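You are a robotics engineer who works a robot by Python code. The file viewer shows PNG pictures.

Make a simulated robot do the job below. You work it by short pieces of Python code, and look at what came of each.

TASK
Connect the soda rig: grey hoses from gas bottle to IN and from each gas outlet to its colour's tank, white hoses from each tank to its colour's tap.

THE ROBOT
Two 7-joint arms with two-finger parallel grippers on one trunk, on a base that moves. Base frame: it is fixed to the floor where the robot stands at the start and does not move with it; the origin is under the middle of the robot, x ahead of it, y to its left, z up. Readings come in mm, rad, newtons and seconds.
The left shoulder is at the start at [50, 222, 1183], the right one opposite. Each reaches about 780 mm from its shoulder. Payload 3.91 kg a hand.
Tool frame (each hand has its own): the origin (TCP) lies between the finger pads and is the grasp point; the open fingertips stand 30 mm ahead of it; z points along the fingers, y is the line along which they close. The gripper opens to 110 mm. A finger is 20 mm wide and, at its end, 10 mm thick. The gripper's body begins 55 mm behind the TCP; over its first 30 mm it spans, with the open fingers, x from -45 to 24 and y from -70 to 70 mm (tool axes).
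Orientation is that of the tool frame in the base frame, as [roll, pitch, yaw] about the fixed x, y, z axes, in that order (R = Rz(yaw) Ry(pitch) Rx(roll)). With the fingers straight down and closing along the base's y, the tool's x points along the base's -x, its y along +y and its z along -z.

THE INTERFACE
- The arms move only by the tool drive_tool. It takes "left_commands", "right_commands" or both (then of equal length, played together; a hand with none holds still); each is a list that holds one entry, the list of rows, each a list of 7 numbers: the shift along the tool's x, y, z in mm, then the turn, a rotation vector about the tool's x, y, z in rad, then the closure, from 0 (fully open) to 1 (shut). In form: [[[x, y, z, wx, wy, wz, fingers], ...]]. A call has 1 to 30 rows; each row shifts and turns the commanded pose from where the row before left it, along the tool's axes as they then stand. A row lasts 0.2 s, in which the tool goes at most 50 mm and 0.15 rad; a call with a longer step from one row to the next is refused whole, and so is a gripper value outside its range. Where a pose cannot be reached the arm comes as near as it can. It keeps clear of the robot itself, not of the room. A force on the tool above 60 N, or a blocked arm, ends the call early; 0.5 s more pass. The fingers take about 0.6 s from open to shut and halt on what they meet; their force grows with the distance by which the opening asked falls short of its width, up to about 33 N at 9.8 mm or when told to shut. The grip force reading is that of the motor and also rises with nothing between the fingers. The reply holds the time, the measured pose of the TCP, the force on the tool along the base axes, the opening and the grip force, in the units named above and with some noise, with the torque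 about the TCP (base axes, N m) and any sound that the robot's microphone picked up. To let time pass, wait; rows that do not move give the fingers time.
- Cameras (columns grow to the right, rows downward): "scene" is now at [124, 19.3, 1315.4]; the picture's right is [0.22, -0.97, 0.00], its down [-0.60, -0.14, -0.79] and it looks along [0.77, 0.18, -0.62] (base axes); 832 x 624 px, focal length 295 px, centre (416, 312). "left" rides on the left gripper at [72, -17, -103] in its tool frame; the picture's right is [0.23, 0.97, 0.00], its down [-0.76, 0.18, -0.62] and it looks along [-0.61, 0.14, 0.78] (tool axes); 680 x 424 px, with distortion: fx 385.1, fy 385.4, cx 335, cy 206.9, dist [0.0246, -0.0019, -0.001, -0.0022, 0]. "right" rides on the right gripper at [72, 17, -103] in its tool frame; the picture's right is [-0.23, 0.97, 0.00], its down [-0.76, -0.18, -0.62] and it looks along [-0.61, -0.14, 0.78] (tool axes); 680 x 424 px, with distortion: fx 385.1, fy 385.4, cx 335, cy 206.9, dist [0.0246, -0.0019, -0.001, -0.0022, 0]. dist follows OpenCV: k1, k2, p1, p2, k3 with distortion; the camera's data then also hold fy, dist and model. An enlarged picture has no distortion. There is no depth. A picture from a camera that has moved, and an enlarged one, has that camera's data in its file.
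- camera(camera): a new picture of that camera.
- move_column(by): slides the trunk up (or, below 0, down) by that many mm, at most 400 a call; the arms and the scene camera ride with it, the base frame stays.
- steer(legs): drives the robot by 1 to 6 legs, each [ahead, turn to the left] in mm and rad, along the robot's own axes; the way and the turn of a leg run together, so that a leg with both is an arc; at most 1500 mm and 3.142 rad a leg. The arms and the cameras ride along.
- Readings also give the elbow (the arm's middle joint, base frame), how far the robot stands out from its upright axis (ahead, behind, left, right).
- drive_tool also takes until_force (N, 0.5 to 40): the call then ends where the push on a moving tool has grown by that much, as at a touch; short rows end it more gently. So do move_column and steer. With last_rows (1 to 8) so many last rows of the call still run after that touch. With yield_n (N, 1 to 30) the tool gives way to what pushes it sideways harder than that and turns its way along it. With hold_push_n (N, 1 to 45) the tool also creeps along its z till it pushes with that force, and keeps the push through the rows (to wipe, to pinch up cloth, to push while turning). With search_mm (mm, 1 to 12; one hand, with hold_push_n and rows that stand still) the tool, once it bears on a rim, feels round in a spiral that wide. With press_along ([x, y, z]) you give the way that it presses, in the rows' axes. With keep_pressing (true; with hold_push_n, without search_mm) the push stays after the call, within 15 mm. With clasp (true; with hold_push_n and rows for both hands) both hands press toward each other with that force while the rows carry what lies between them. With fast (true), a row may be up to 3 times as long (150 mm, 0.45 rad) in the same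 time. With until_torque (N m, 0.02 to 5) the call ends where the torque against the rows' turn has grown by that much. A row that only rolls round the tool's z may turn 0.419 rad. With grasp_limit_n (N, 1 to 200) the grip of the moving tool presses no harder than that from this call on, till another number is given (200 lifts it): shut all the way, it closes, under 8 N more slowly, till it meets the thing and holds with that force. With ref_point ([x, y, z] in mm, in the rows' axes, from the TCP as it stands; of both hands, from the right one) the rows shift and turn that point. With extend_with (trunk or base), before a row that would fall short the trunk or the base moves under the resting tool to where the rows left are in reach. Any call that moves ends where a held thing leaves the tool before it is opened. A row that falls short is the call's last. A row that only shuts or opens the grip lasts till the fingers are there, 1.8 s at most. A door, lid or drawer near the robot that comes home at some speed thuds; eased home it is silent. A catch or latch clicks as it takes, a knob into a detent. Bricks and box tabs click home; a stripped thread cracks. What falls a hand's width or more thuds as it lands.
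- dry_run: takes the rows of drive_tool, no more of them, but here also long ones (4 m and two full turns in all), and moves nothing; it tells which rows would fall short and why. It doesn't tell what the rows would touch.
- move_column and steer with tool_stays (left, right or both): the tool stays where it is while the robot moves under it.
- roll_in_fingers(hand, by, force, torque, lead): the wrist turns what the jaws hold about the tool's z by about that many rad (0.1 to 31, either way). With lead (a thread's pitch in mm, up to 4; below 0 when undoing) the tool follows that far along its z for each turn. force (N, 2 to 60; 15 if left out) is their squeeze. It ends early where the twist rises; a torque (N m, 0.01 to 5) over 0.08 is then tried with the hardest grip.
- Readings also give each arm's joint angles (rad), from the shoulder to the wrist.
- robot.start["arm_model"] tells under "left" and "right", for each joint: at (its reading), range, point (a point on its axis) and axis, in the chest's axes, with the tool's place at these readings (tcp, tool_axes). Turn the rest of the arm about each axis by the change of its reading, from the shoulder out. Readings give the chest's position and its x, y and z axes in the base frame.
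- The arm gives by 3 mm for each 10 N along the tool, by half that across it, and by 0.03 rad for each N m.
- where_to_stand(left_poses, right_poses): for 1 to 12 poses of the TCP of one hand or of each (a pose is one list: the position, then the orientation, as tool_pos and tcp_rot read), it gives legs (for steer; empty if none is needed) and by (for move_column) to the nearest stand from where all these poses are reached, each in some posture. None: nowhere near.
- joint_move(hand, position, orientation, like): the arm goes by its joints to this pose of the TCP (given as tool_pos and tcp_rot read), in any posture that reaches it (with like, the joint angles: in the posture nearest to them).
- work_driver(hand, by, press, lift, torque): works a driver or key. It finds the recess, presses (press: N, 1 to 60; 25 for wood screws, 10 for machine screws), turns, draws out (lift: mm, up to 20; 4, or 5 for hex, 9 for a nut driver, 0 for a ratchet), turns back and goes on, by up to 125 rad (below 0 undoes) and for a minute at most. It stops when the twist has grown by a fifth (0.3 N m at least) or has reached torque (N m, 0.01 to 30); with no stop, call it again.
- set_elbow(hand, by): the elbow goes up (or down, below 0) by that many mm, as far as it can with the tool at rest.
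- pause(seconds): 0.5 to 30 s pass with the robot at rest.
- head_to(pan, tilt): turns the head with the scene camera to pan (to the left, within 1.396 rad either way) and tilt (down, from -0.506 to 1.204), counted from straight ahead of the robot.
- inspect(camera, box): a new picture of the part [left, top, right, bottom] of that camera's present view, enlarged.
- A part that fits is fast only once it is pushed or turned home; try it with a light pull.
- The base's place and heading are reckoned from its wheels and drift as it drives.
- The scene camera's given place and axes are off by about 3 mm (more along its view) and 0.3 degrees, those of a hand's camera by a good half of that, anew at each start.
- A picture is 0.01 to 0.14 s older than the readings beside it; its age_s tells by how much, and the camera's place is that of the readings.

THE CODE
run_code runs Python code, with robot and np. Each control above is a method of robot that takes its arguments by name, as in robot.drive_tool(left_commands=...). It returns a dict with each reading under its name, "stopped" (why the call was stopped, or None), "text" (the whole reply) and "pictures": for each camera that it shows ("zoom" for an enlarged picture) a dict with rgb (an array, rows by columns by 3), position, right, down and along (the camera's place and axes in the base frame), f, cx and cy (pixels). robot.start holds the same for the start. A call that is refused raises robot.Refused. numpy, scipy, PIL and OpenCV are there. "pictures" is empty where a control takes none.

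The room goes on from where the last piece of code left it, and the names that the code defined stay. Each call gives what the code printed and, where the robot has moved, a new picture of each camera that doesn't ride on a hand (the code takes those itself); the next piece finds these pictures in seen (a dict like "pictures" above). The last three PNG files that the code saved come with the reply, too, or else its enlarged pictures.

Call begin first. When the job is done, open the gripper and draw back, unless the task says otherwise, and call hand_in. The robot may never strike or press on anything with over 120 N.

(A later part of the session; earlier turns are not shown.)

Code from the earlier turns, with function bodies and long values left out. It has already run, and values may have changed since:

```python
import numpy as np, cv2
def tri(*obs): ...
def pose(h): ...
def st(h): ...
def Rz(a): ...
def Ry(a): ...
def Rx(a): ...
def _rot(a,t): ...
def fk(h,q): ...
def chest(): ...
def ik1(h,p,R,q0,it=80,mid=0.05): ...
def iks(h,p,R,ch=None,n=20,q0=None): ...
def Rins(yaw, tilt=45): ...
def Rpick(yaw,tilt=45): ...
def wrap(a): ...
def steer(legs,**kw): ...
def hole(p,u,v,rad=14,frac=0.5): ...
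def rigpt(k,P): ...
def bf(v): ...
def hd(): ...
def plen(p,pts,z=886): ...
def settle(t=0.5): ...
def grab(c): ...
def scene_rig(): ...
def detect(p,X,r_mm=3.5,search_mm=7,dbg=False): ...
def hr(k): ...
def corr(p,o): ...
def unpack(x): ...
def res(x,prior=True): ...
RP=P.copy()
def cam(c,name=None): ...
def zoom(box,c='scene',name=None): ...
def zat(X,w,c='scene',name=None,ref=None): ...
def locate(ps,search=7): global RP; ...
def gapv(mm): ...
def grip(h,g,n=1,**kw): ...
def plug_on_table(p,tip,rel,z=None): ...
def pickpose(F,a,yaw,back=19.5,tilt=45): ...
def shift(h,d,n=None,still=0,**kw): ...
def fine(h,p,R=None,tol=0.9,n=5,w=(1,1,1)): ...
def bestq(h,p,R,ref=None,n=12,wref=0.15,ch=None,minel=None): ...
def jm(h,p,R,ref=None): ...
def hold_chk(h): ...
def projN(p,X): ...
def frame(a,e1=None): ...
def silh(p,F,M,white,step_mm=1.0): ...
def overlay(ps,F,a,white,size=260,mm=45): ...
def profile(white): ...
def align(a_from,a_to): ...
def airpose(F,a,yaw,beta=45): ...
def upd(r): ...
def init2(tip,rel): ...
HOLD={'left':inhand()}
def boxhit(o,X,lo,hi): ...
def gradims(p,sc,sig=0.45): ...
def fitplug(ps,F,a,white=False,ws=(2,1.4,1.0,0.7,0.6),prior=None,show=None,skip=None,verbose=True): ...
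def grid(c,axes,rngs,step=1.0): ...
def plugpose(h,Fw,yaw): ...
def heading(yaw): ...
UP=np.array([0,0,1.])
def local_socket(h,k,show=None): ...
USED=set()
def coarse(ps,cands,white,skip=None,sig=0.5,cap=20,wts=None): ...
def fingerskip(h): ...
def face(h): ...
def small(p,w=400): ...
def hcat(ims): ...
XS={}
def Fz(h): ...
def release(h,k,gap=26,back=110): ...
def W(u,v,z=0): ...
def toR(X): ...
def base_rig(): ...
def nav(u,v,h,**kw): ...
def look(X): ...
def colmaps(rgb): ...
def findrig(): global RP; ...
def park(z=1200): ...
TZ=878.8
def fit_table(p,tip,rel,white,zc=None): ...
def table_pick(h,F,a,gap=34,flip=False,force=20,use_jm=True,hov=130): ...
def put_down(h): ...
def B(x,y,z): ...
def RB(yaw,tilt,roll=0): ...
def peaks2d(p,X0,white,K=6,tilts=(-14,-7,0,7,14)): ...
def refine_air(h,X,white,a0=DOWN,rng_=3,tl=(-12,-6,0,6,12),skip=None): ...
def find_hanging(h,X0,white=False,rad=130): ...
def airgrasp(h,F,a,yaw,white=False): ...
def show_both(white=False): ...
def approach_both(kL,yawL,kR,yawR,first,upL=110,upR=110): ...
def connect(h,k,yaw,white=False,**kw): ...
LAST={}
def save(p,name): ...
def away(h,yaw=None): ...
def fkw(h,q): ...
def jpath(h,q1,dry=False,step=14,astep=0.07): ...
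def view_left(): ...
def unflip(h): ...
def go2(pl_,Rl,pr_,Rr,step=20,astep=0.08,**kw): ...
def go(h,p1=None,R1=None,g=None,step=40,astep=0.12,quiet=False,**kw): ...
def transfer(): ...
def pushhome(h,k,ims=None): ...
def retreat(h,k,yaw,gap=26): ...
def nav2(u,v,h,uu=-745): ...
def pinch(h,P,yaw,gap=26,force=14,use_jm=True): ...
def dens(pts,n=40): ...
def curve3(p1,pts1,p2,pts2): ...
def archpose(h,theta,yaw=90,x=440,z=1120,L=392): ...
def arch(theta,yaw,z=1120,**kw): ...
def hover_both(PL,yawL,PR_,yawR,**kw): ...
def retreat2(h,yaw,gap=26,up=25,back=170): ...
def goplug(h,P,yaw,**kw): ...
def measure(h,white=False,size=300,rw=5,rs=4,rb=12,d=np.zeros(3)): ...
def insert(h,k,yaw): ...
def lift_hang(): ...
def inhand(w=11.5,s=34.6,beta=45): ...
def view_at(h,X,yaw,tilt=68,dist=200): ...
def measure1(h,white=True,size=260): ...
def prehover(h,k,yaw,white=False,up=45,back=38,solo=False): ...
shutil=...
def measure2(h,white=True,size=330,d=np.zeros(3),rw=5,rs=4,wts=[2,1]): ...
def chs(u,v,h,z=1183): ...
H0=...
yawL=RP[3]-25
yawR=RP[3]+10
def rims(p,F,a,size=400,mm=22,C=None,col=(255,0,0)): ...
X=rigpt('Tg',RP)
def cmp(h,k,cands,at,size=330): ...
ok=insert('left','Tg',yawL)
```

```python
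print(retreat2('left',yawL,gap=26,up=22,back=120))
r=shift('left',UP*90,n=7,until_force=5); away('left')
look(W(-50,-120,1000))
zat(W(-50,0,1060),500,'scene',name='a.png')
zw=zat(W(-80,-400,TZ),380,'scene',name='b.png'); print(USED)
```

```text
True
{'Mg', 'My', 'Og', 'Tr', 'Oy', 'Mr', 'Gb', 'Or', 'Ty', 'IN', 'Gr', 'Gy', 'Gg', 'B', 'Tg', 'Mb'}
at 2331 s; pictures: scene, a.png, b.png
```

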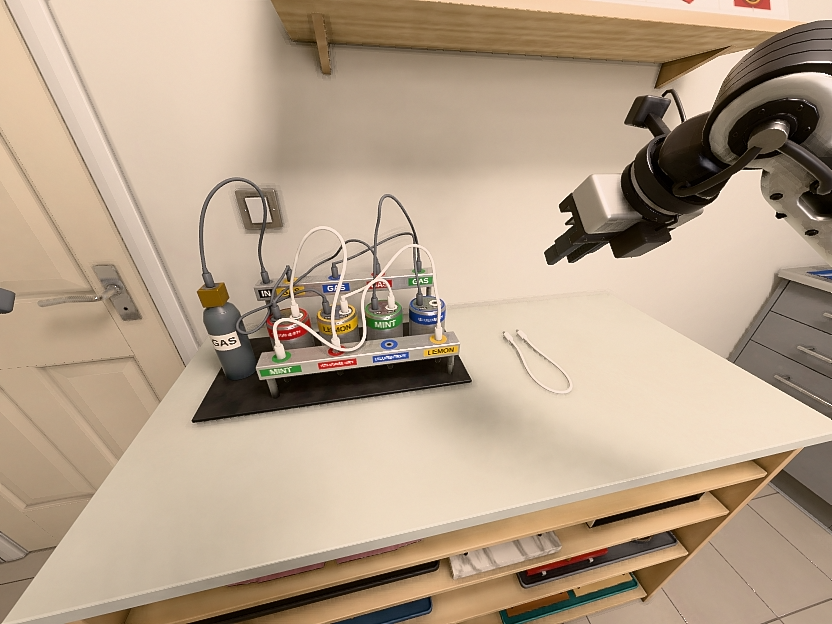

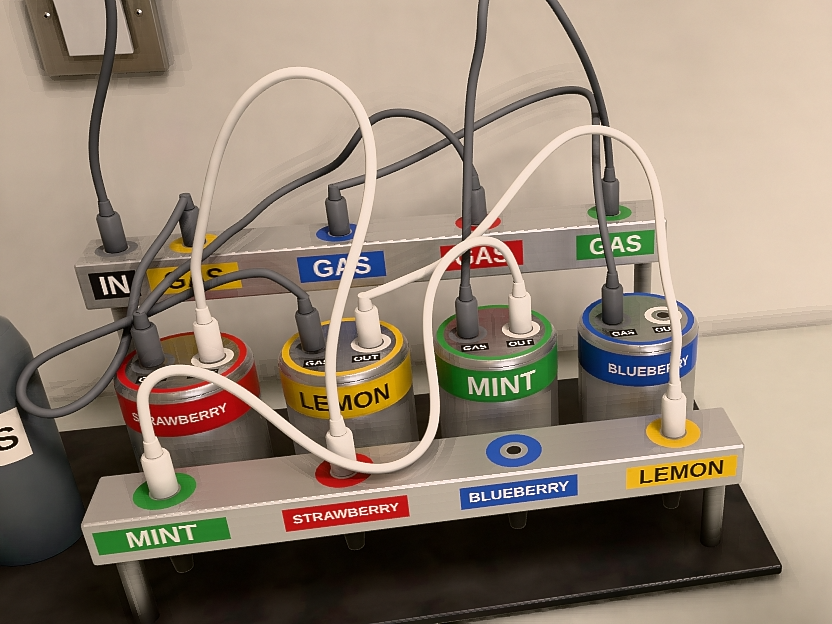

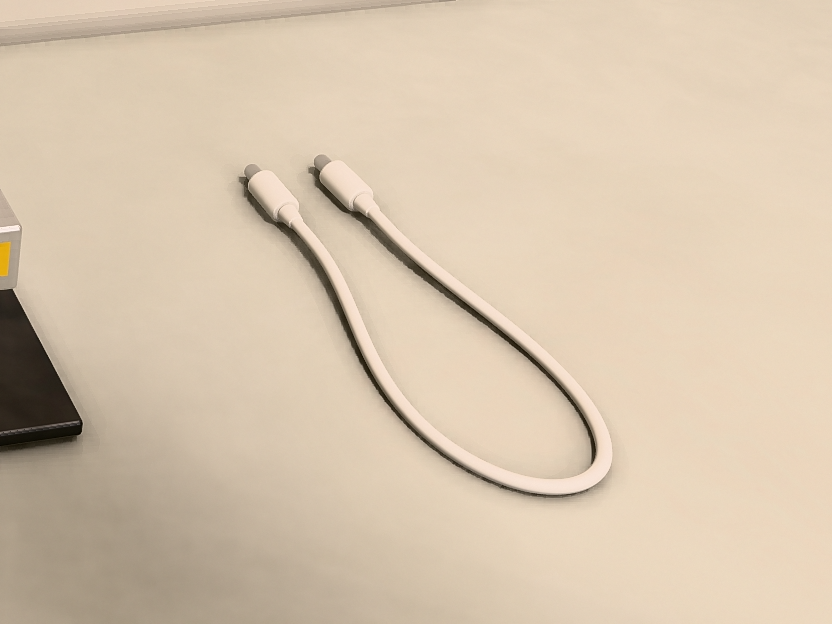

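```python
park()
nav2(-682,-185,27)
look(W(-50,0,1000)); findrig(); print(base_rig())
look(W(0,-390,TZ))
zh=zat(W(11,-385,TZ+7),160,'scene',name='a.png')
for z in (909,1040):
    s=bestq('right',W(13,-375,z),Rins(RP[3],0),minel=1000); print(None if s is None else (round(s['m'],2),np.round(s['q'],2).tolist()))
```

```text
base [139.1, 592.6, 0.002] chest [141.2, 592.1, 1182.8]
base [126.5, 373.5, 0.429] chest [127.6, 370.4, 1183.3]
in rig frame [-750.1 -212.7   26.7]
base [199.5, 401.5, 0.43] chest [196.5, 400.8, 1182.1]
coarse rig [882.  546.4   1.8  -3.1] score 4.7
rig [882.63, 545.59, 1.99, -3.07] 3 rms 0.05
(np.float64(-677.2774087668795), np.float64(-181.281950567535), np.float64(27.538177381953478))
(0.44, [1.14, 0.88, -0.98, 0.85, -1.93, 1.57, 0.37])
(0.45, [1.93, 0.91, -2.12, 0.89, -1.24, 1.51, 0.39])
at 2347 s; pictures: scene, a.png
```

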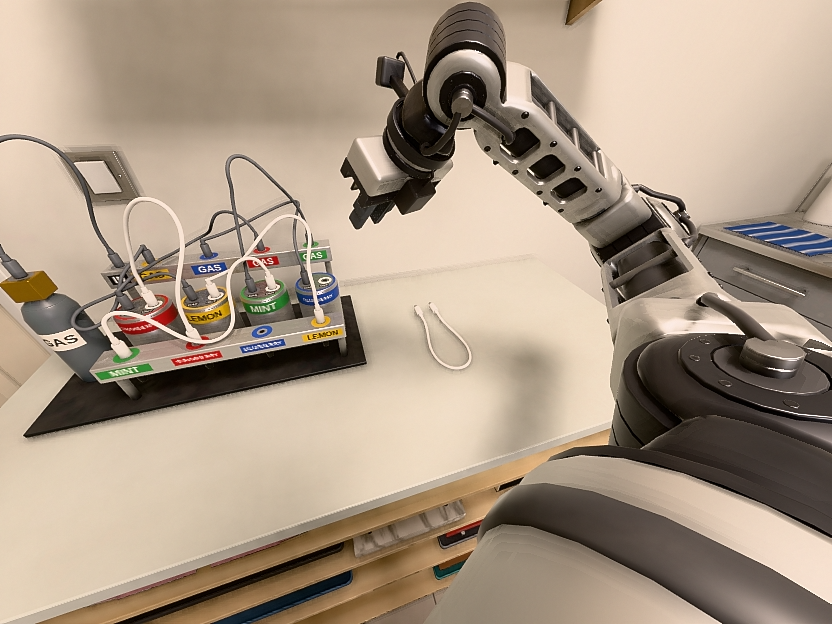

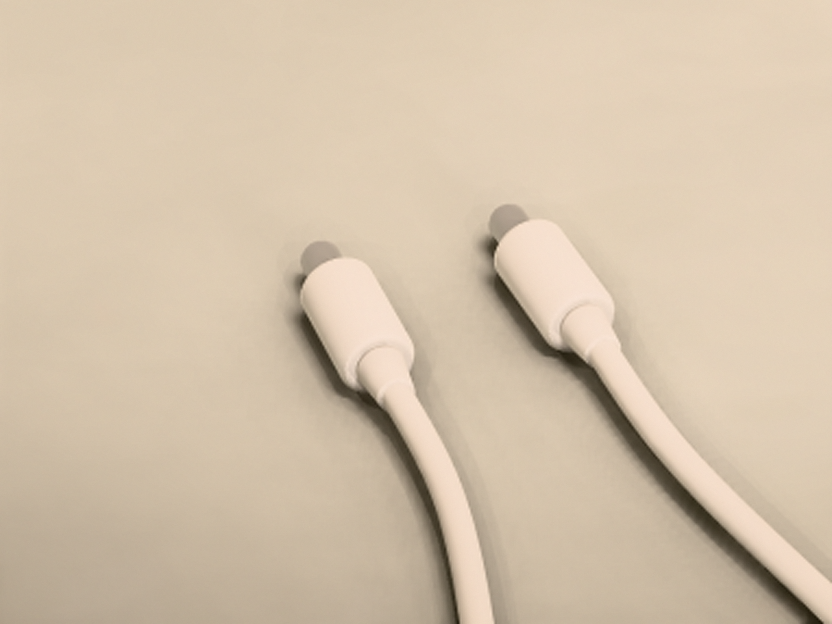

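```python
F1,a1,ov=fit_table(zh,(318,254),(397,395),True); save(ov,'b.png'); print(toR(F1),a1)
yw=np.degrees(np.arctan2(a1[1],a1[0])); C=F1-a1*13.5
r=go('right',np.array([C[0]-140,C[1],1170]),Rins(yw+10,30),step=20,quiet=True,until_force=6); st('right')
r=go('right',np.array([C[0]-60,C[1],1070]),Rins(yw,10),step=20,quiet=True); st('right')
r=go('right',np.array([C[0],C[1],1000]),Rins(yw,0),step=15,quiet=True); st('right')
ok=table_pick('right',F1,a1,gap=31,use_jm=False); print(ok)
if ok:
    go('right',W(-50,-385,1050),Rins(RP[3]+5,25),step=10,astep=0.06,quiet=True); st('right')
    go('right',W(-150,-375,1200),Rins(RP[3]+25,55),step=10,astep=0.06,quiet=True); st('right'); print(hold_chk('right'))
```

```text
face [884.  172.3 886.3] yaw -2.4 len 48.3
plug F [884.3 172.3 885.9] a [0.998, -0.057, -0.032] inl [1.0]
[  21.7 -372.6  885.9] [ 1.  -0.1 -0. ]
right p [ 732.9  174.6 1170.8] z [0.5, 0.06, -0.86] x [0.86, 0.1, 0.5] F [-0.4, -0.1, 0.9] gap 20.9 gf 0.0 q [1.23, 1.5, -0.66, 2.03, -1.72, 1.73, 0.75]
right p [ 810.2  172.9 1071.6] z [0.17, -0.0, -0.99] x [0.98, -0.06, 0.17] F [0.1, -0.4, -0.3] gap 20.9 gf 0.1 q [1.19, 1.19, -0.8, 1.52, -1.86, 1.83, 0.68]
right p [869.9 172.7 997.5] z [-0.0, -0.01, -1.0] x [1.0, -0.06, -0.0] F [-0.4, -0.3, 0.1] gap 20.9 gf 0.1 q [1.26, 0.92, -0.91, 0.95, -1.98, 1.79, 0.41]
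STOPPED: stopped in row 6 (right hand): the force on the tool changed by as much as was asked; the commanded pose now lies on the row's line, as far along as the tool go
touch at 910.3
right p [870.1 170.7 935.7] z [0.0, 0.0, -1.0] x [1.0, -0.06, 0.0] F [-0.1, 0.3, -0.6] gap 13.7 gf 19.9 q [1.13, 0.91, -0.92, 0.94, -1.96, 1.64, 0.42]
True
right p [ 810.9  166.3 1049.7] z [0.42, 0.02, -0.91] x [0.91, 0.03, 0.42] F [0.6, 0.9, 0.0] gap 13.5 gf 19.3 q [0.99, 1.38, -0.78, 1.76, -1.92, 1.48, 0.7]
right p [ 713.1  175.5 1198.8] z [0.76, 0.31, -0.57] x [0.53, 0.22, 0.82] F [-0.4, 0.5, 0.7] gap 13.5 gf 19.3 q [1.17, 2.0, -0.78, 2.27, -1.6, 0.91, 0.53]
True
at 2373 s; pictures: scene, b.png, a.png
```

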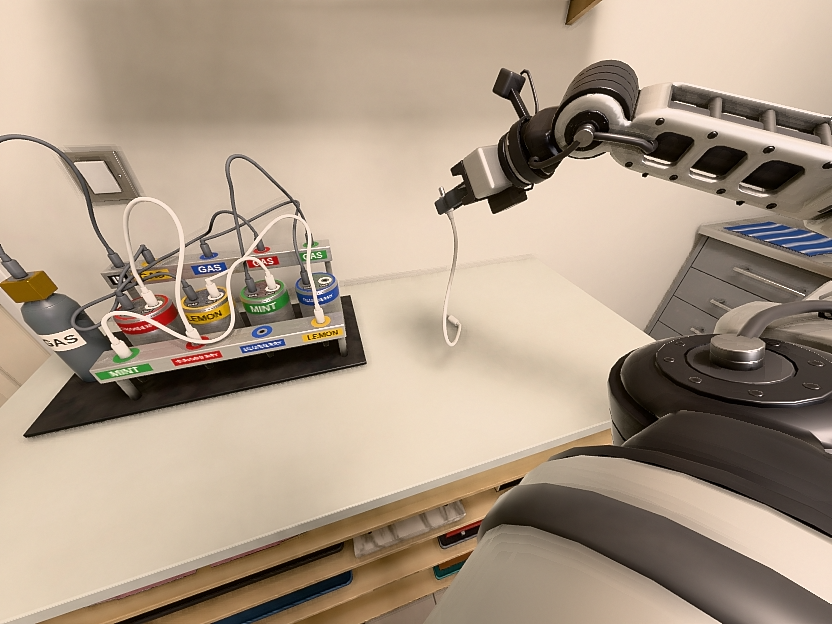

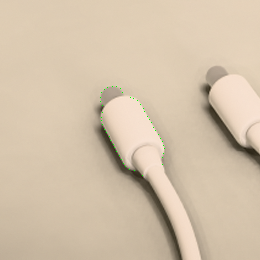

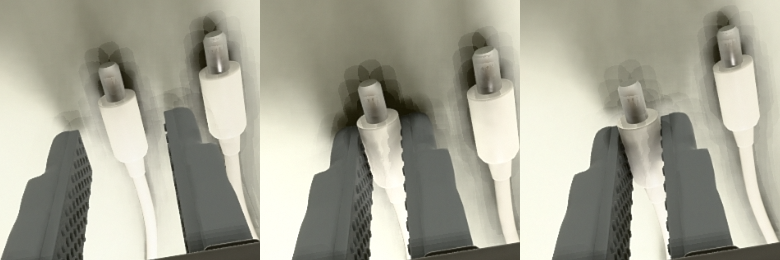

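```python
go('right',W(-230,-300,1350),Rins(RP[3]+55,78),step=10,astep=0.06,quiet=True); st('right')
steer([[-50,0]])
go('right',B(440,-60,1390),RB(55,85),step=8,astep=0.05,quiet=True); st('right'); print(hold_chk('right'))
nav(-738,-105,0)
go('left',B(410,90,1050),RB(-75,70),g=gapv(44),quiet=True); look(B(420,-30,970)); settle(12)
F,a=find_hanging('left',B(430,-30,970),True,rad=130)
```

```text
right p [ 636.9  259.7 1350.1] z [0.6, 0.77, -0.21] x [0.13, 0.16, 0.98] F [0.4, -0.4, -0.5] gap 13.5 gf 19.2 q [1.46, 1.84, -0.59, 2.21, -1.09, 0.85, 0.13]
base [152.8, 385.9, 0.43] chest [153.3, 381.4, 1182.6]
right p [ 578.7  509.3 1388.2] z [0.19, 0.98, -0.09] x [0.02, 0.08, 1.0] F [0.4, 0.4, -0.9] gap 13.4 gf 19.1 q [1.57, 0.73, -0.71, 1.97, -1.72, 0.96, 0.4]
True
base [144.5, 475.5, -0.048] chest [142.1, 477.8, 1182.9]
in rig frame [-735.8 -107.4    0.2]
found [615.5 384.3 972.8] score 1.74
plug F [614.9 385.3 961.4] a [0.007, -0.015, -1.0] inl [0.72, 0.96]
at 2413 s; pictures: scene, a.png
```

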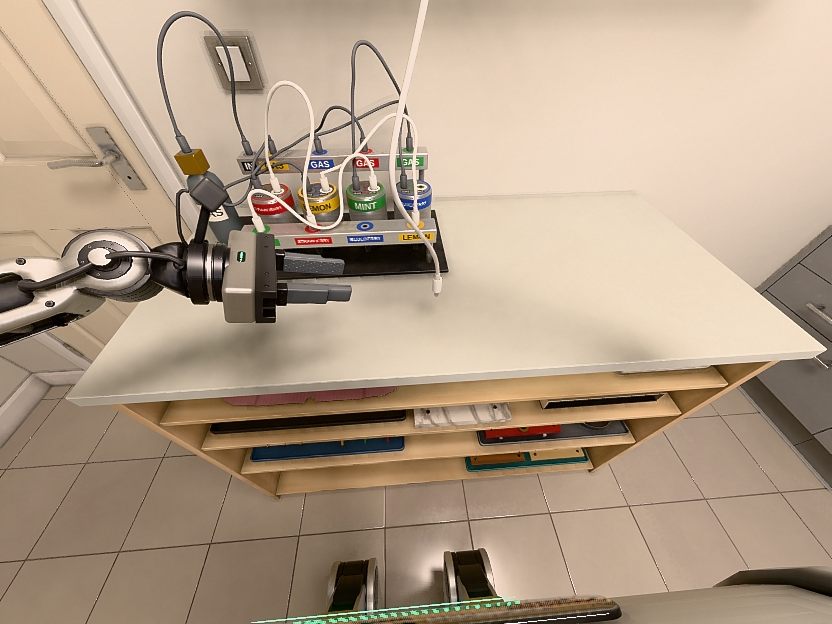

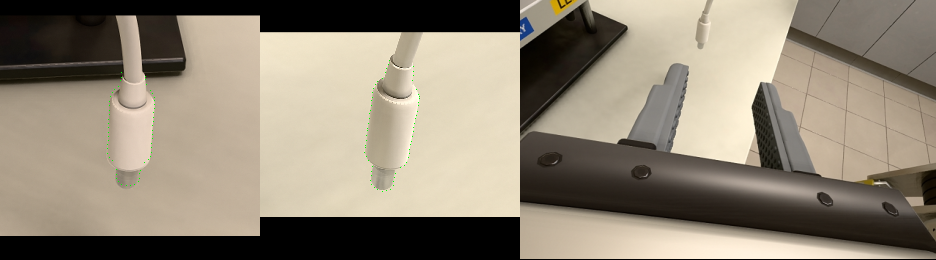

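```python
ok=airgrasp('left',F,a,hd()-65,True); print(ok)
if ok:
    shutil.copy('a.png','c.png'); HL=HOLD['left']
    ok=transfer(); print(ok)
    if ok: save(cam('right')['rgb'],'a.png')
```

```text
moved [-1.5  0.7] score 0.79
left p [611.  396.7 995.5] z [0.27, -0.67, -0.7] x [0.26, -0.64, 0.72] F [-0.6, 0.2, 0.0] gap 13.3 gf 32.7 q [1.51, 0.47, -1.67, 1.79, -1.87, 0.68, 0.3]
in hand [-17.2   1.5  31.2]
True
True
at 2445 s; pictures: scene, c.png, a.png
```

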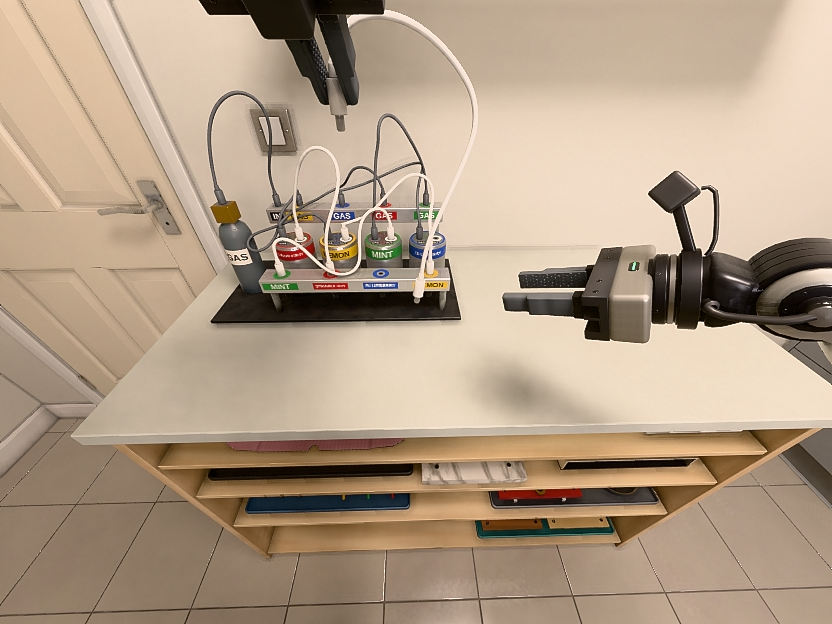

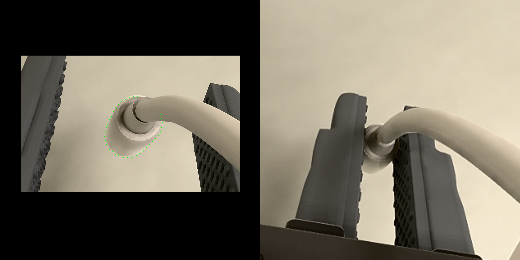

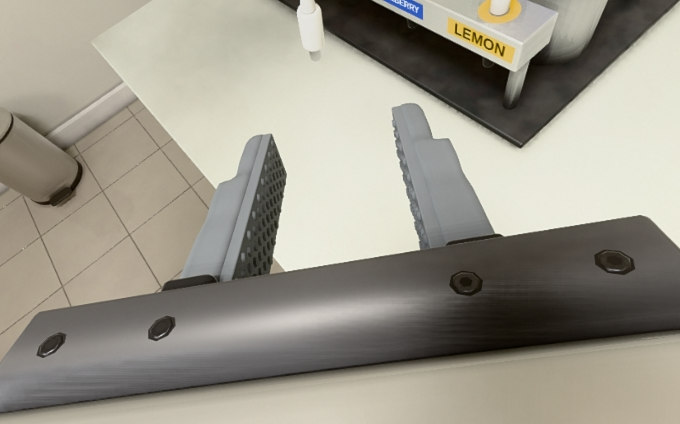

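```python
ps=cam('scene'); pr=cam('right')
X,e=tri((ps,419,288),(pr,311,29)); print(X,e)
shift('right',UP*25,n=4); settle(3)
F,a,inl,ov=refine_air('right',X,True,rng_=6); save(ov,'a.png')
```

```text
[ 621.2  437.1 1060.1] [0.2, 0.2]
plug F [ 621.3  439.2 1047.3] a [-0.058, 0.148, -0.987] inl [0.88, 0.98]
at 2453 s; pictures: scene, a.png
```

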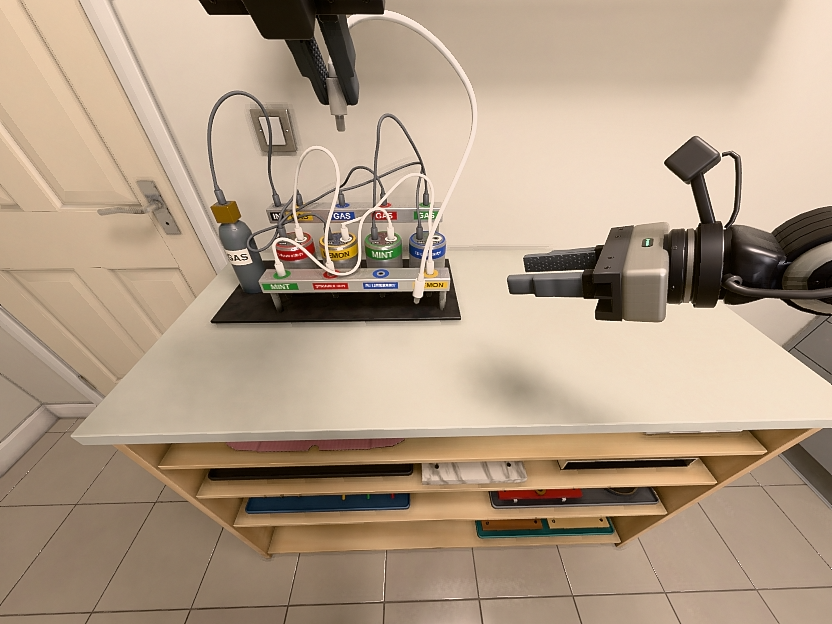

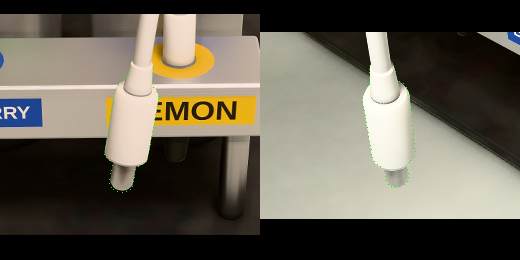

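```python
ok=airgrasp('right',F,a,hd()+15,True); print(ok)
if ok:
    shutil.copy('a.png','b.png'); H0=dict(HOLD)
    show_both(True)
```

```text
moved [-2.3  0.8] score 0.99
 moved [ 0.7 -0.8] score 0.99
right p [ 609.6  431.1 1082.9] z [0.65, 0.25, -0.72] x [0.74, 0.04, 0.68] F [-0.2, 0.1, 0.1] gap 12.7 gf 33.4 q [1.21, 0.44, -1.03, 2.06, -2.37, 1.61, 1.14]
in hand [-16.3   0.2  34.2]
True
left in hand [-17.3  -0.8  30.4] beta 45.9 ay -0.008 w 9.5 clear 5.5 score 0.46 [0.97, 0.7] 
right in hand [-12.7   1.4  34.6] beta 44.4 ay 0.003 w 15.4 clear 5.2 score 0.38 [0.98, 0.68]
at 2478 s; pictures: scene, b.png, a.png
```

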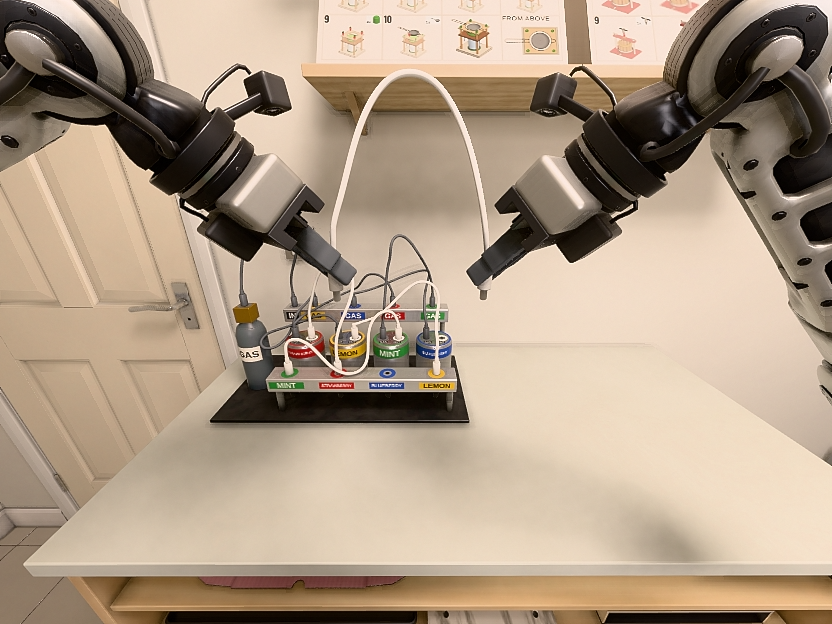

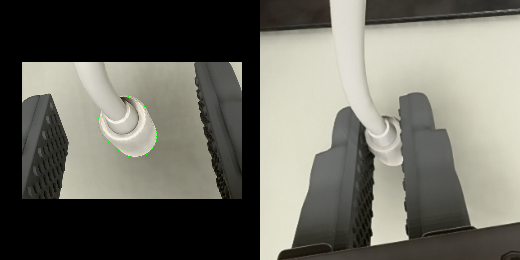

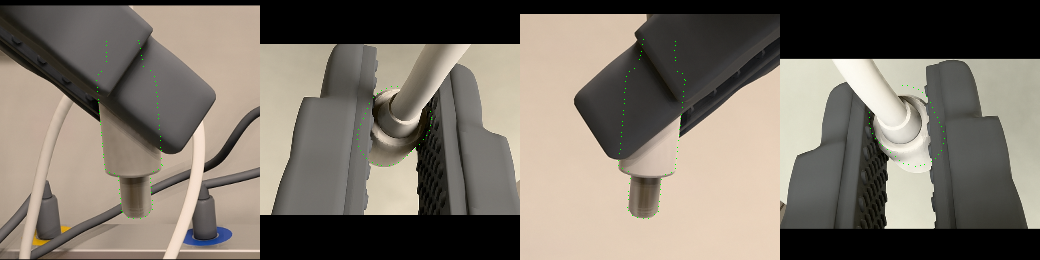

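```python
nav2(-682,-100,10)
look(W(-50,0,1000)); findrig(); print(base_rig())
yawL=RP[3]-20; yawR=RP[3]+58
ok=hover_both(W(-200,-60,1130),yawL,W(-130,-260,1130),yawR,step=12,until_force=5); print(ok)
X=rigpt('Ob',RP)
ok=ok and hover_both(W(-175,-50,1100),yawL,X+UP*60-heading(yawR)*75,yawR,step=8,until_force=5); print(ok); st('left'); st('right')
look(X+UP*60)
save(hcat([small(zat(X+UP*70-heading(RP[3])*50,450),560),cam('right')['rgb']]),'a.png')
```

```text
base [132.7, 476.2, 0.126] chest [132.0, 474.9, 1178.7]
in rig frame [-745.8 -110.9   10.3]
base [195.3, 485.4, 0.121] chest [196.3, 484.7, 1179.8]
coarse rig [885.6 542.6   2.   -3.1] score 4.5
rig [885.12, 542.41, 2.56, -3.67] 3 rms 0.21
(np.float64(-683.7030838403989), np.float64(-101.72144760668397), np.float64(10.906178184001803))
True
True
left p [ 697.3  508.7 1130.9] z [0.66, -0.29, -0.7] x [0.64, -0.28, 0.72] F [1.1, -0.7, 0.8] gap 13.2 gf 33.2 q [1.77, 0.38, -1.51, 1.81, -2.02, 1.18, 1.02]
right p [ 821.1  302.9 1108.9] z [0.4, 0.57, -0.72] x [0.42, 0.58, 0.7] F [-0.4, 0.3, -0.1] gap 12.7 gf 33.0 q [1.18, 0.78, -0.66, 1.36, -1.69, 1.39, -0.42]
at 2501 s; pictures: scene, a.png
```

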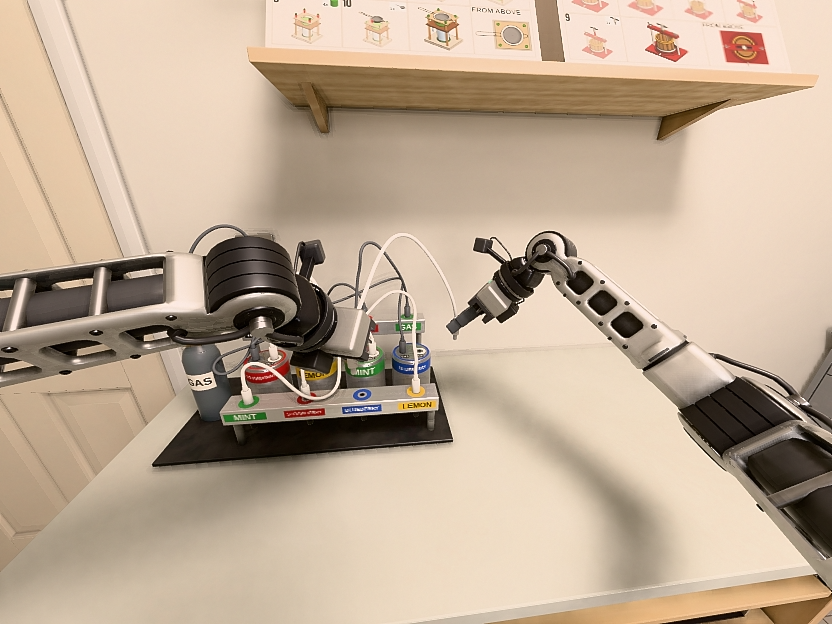

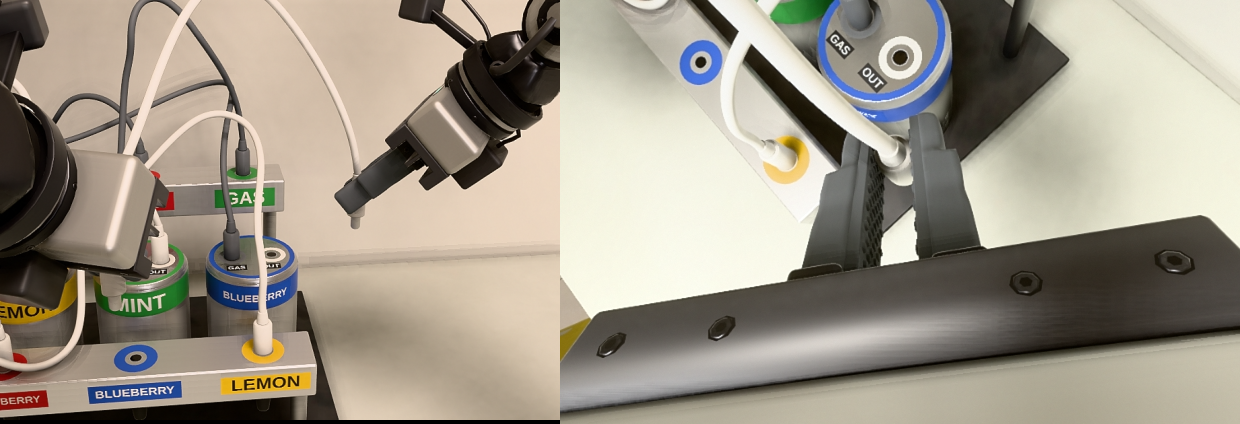

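```python
ok=goplug('right',X+UP*45-heading(yawR)*38,yawR,step=8); print(ok); st('right')
XS['Ob']=local_socket('right','Ob','/tmp/l.png'); d=XS['Ob']-X
print(H0['right'],HOLD['right'])
save(cmp('right','Ob',[np.array([-12.7,1.4,34.6]),np.array([-14.2,1.8,33.4]),np.array([-15.8,2,33.0])],HOLD['right'][1]),'b.png')
save(hcat([small(zat(X+UP*30,200),560),LAST['/tmp/l.png']]),'a.png')
```

```text
True
right p [ 843.8  332.5 1094.7] z [0.4, 0.57, -0.72] x [0.42, 0.58, 0.7] F [-1.1, 0.1, 0.0] gap 12.7 gf 33.0 q [1.21, 0.68, -0.7, 1.26, -1.74, 1.34, -0.44]
socket offsets {'Ob': [4.2, 1.2], 'Tb': [2.4, 0.8]} -> [4.2 1.2 0. ]
(array([-16.3,   0. ,  34.2]), array([-0.7,  0. ,  0.7])) (array([-12.7,   1.4,  34.6]), array([-0.7,  0. ,  0.7]))
at 2505 s; pictures: scene, b.png, a.png
```

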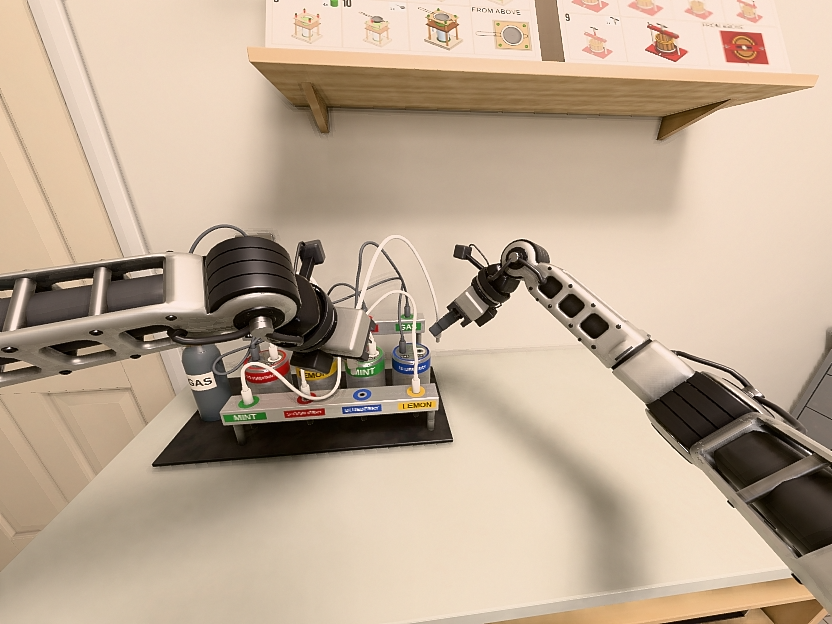

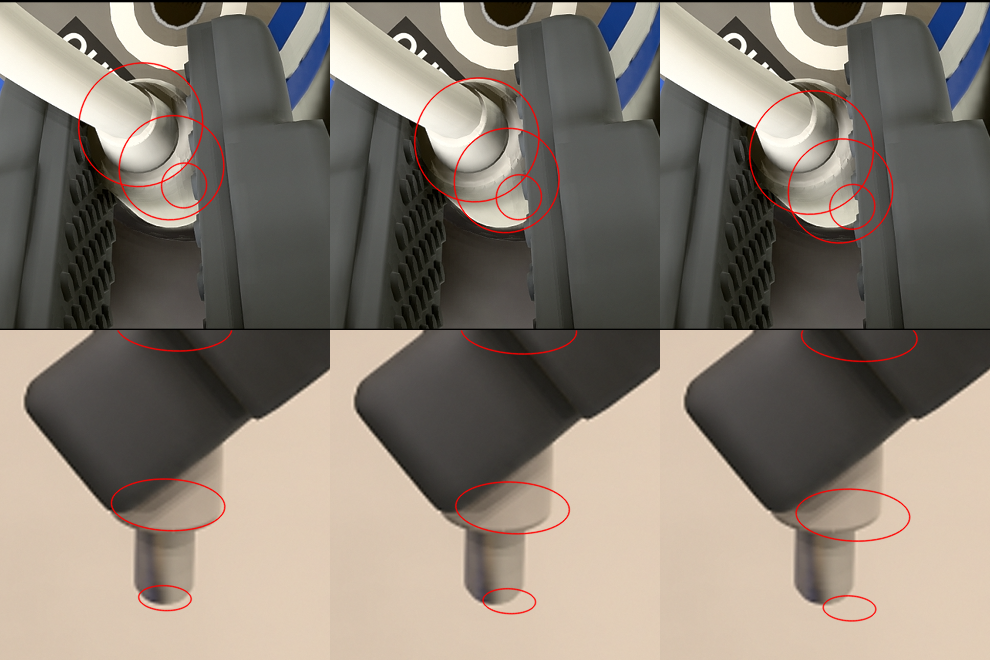

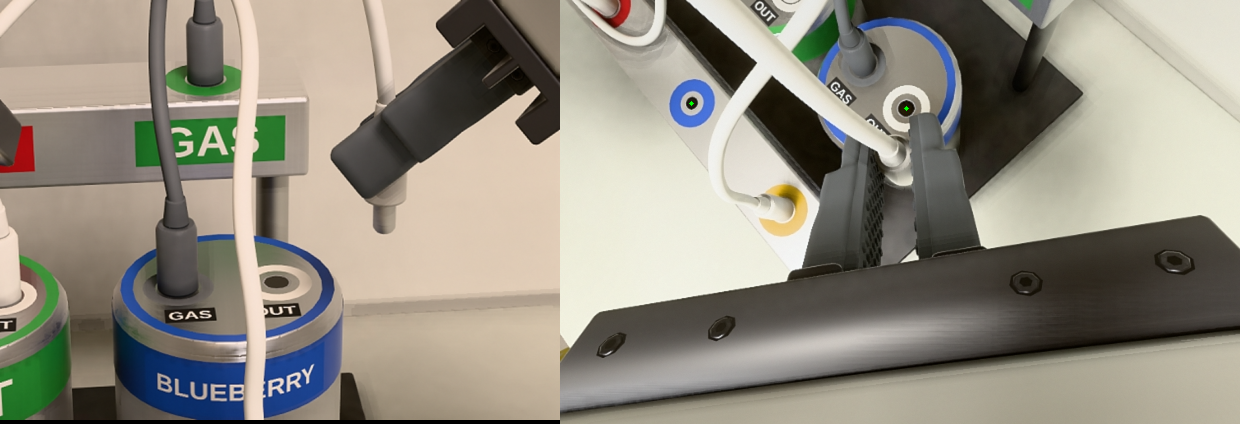

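```python
HOLD['right']=(np.array([-13.6,1.7,33.9]),HOLD['right'][1])
ok=insert('right','Ob',yawR); print(ok)
```

```text
hover [-0.1  0.8 19. ] [-0.3, -0.2, 0.5]
entered [-0.4 -1.6  8.9] [3.1, 1.3, 3.5]
  > heard: snap
['push z3.3 F12', 'push z-1.0 F12', 'pull z-1.0 F2.5', 'pull z-0.7 F-2.0', 'pull z-0.7 F-6.6'] Ob SEATED
True
at 2522 s; pictures: scene, a.png
```

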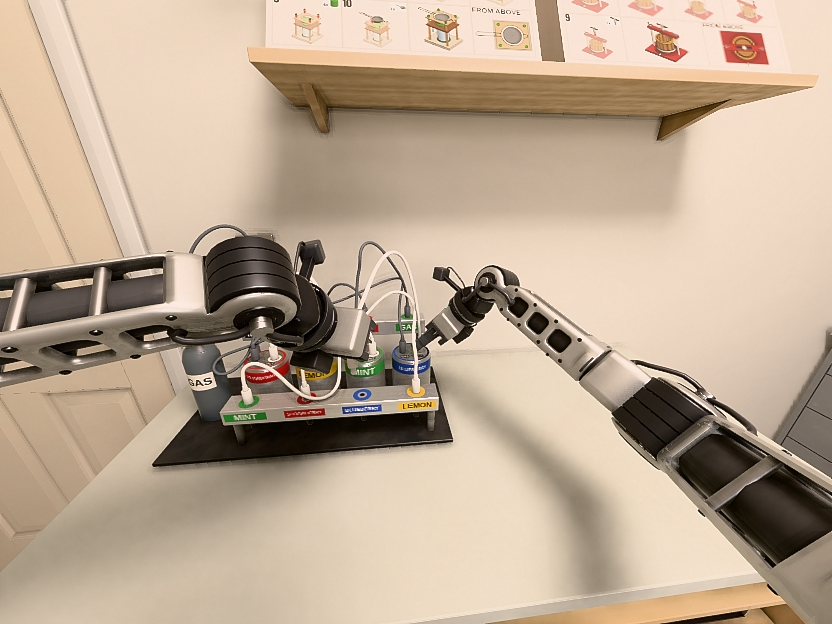

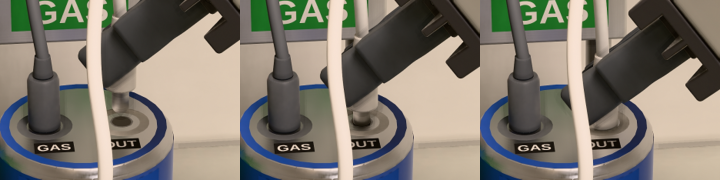

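```python
print(retreat2('right',yawR,gap=22,up=25,back=130))
r=shift('right',UP*70,n=6,until_force=5); away('right')
yawL=RP[3]-10
X=rigpt('Tb',RP); look(X+UP*60)
ok=goplug('left',X+UP*45-heading(yawL)*38,yawL,step=8); print(ok); st('left')
XS['Tb']=local_socket('left','Tb','/tmp/l.png'); d=XS['Tb']-X
print(HOLD['left'])
save(cmp('left','Tb',[np.array([-17.3,-0.8,30.4]),np.array([-16.3,-0.8,31.3]),np.array([-18.3,-0.8,29.5])],HOLD['left'][1]),'b.png')
save(hcat([small(zat(X+UP*50,400),560),LAST['/tmp/l.png']]),'a.png')
```

```text
True
True
left p [ 739.1  509.1 1065.3] z [0.7, -0.17, -0.7] x [0.68, -0.16, 0.72] F [-0.1, 0.1, -0.1] gap 13.0 gf 32.8 q [1.65, 0.27, -1.61, 1.66, -2.22, 1.17, 1.19]
no sockets seen
(array([-17.3,  -0.8,  30.4]), array([-0.7, -0. ,  0.7]))
at 2542 s; pictures: scene, b.png, a.png
```

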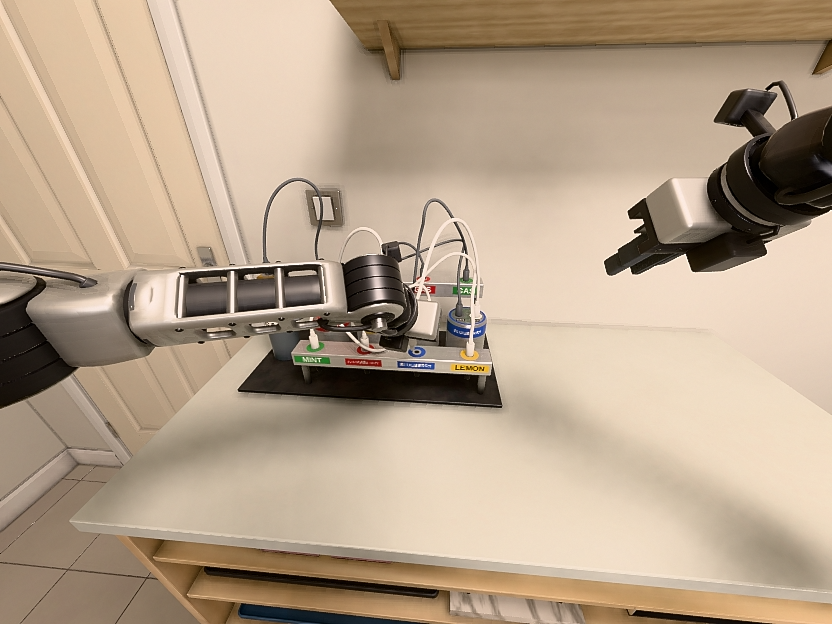

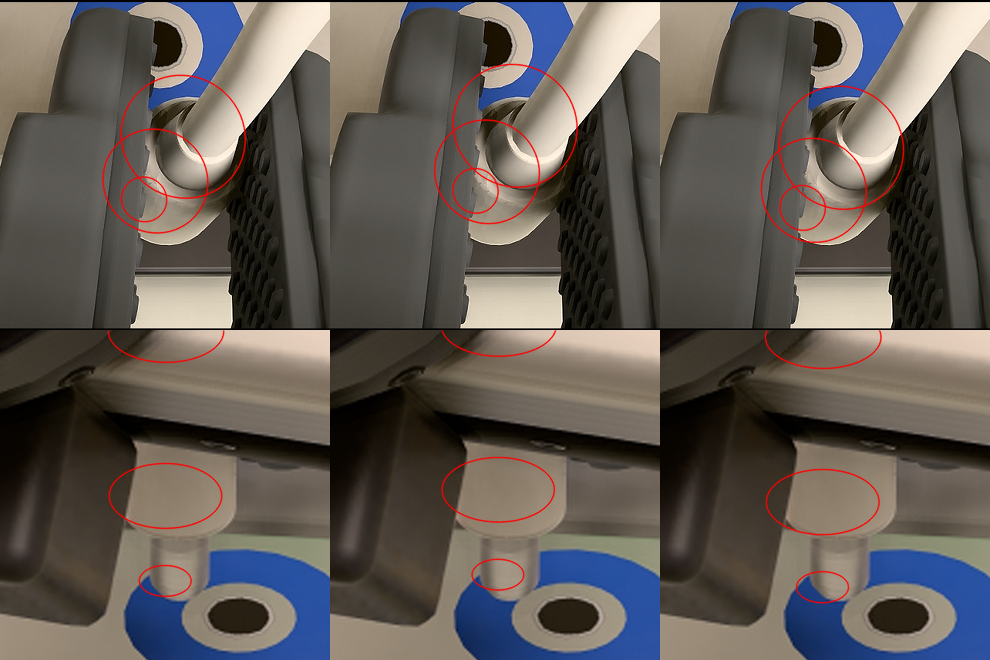

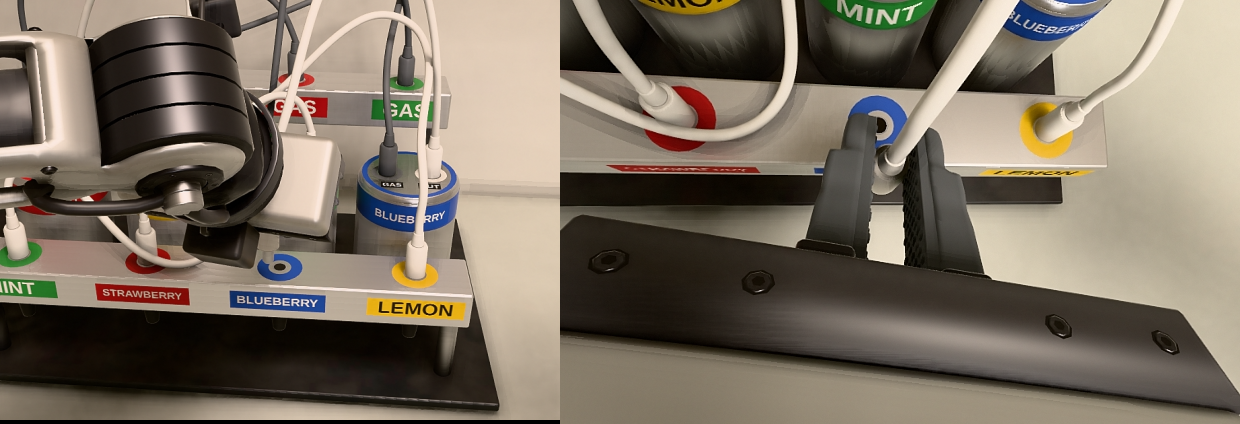

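```python
HOLD['left']=(np.array([-18.3,0.7,29.5]),HOLD['left'][1])
ok=goplug('left',X+UP*45-heading(yawL)*46+heading(yawL+90)*7,yawL,step=5); settle(1)
XS['Tb']=local_socket('left','Tb','/tmp/l.png'); d=XS['Tb']-X
save(cmp('left','Tb',[np.array([-18.3,0.7,29.5]),np.array([-18.3,-0.3,29.5]),np.array([-17.6,0.7,30.2])],HOLD['left'][1]),'b.png')
save(LAST['/tmp/l.png'],'a.png')
```

```text
socket offsets {'Tb': [-0.1, 1.5]} -> [-0.1  1.5  0. ]
at 2545 s; pictures: scene, b.png, a.png
```

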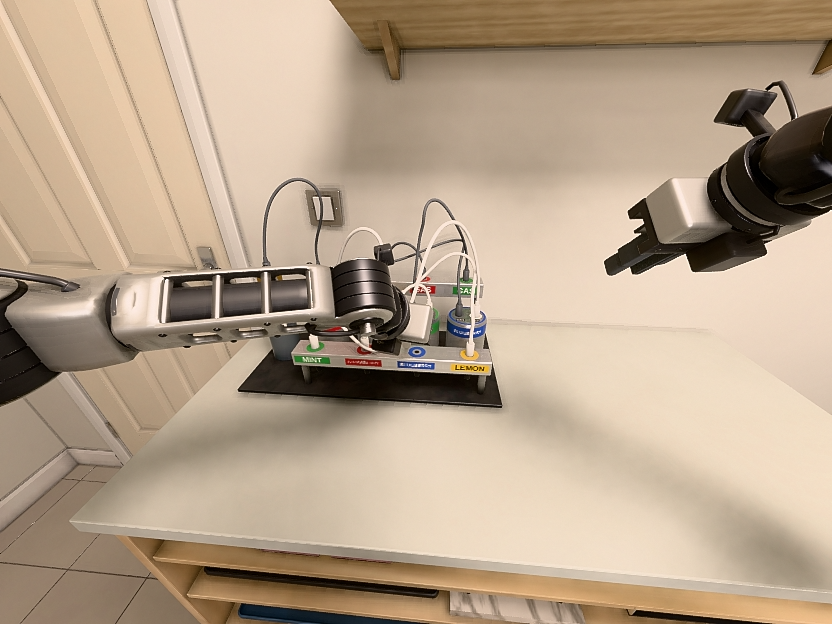

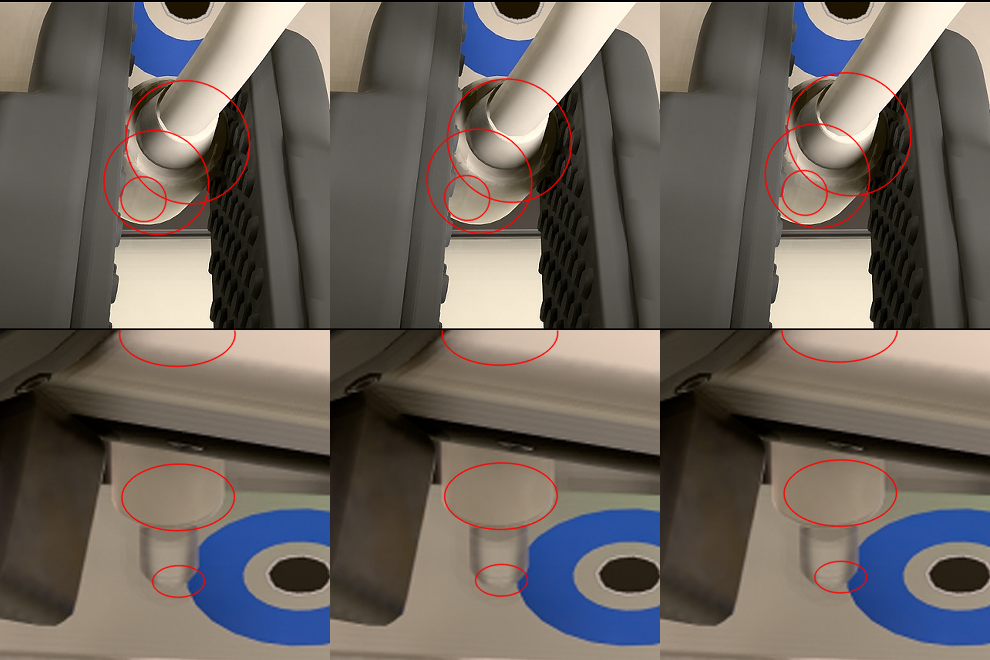

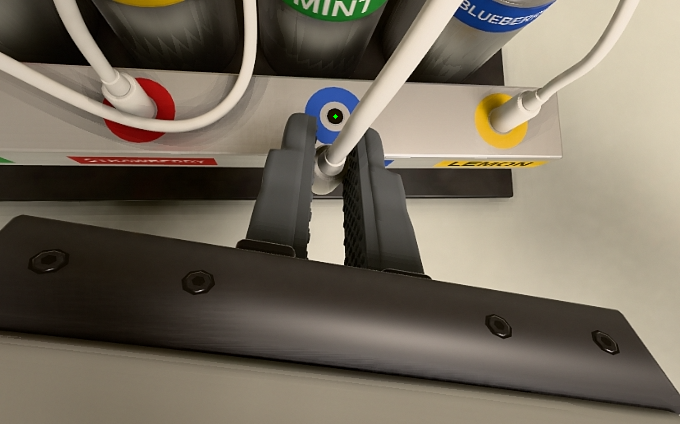

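```python
HOLD['left']=(np.array([-17.8,-0.3,30.0]),HOLD['left'][1])
ok=insert('left','Tb',yawL); print(ok)
```

```text
hover [-0.9 -1.1 20. ] [-0.3, 0.0, -0.9]
entered [-0.9 -1.3  9.3] [1.2, -2.8, 4.8]
  > heard: snap
['push z-0.4 F11', 'pull z-0.4 F-0.5', 'pull z-0.3 F-3.8'] Tb SEATED
True
at 2561 s; pictures: scene, a.png
```

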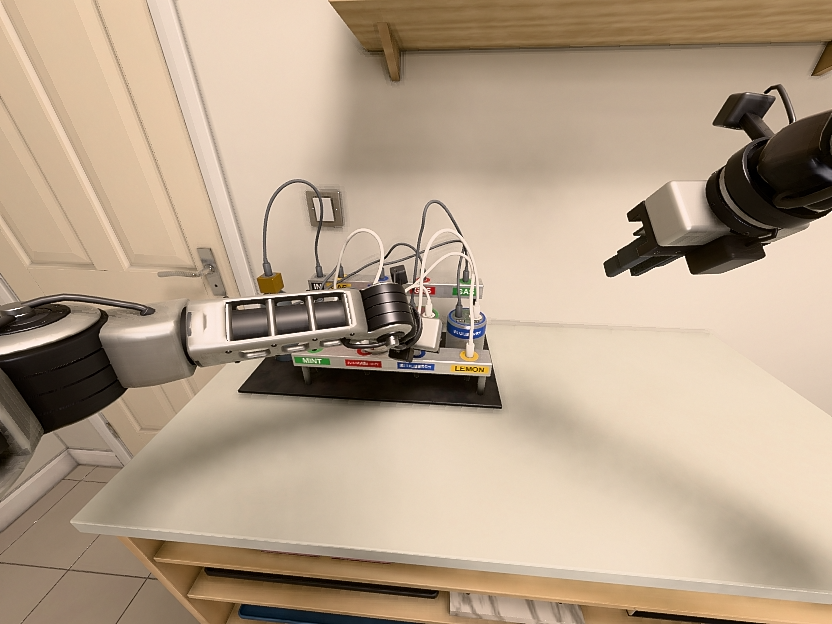

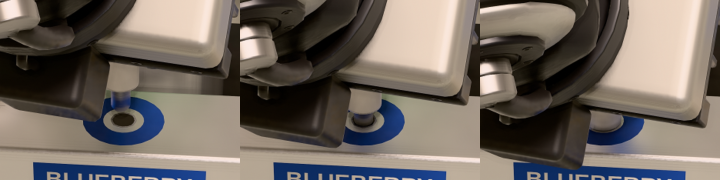

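```python
print(retreat2('left',yawL,gap=26,up=22,back=110))
r=shift('left',UP*100,n=7,until_force=5); away('left'); st('left')
look(W(-20,20,1050)); settle(2)
zat(W(-20,40,1080),600,'scene',name='a.png')
```

```text
True
left p [ 583.7  836.2 1221.9] z [0.7, 0.09, -0.71] x [0.7, 0.09, 0.71] F [0.1, -0.5, -0.3] gap 25.5 gf 0.1 q [1.92, 1.31, -1.28, 2.17, -1.74, 1.53, 0.85]
at 2580 s; pictures: scene, a.png
```

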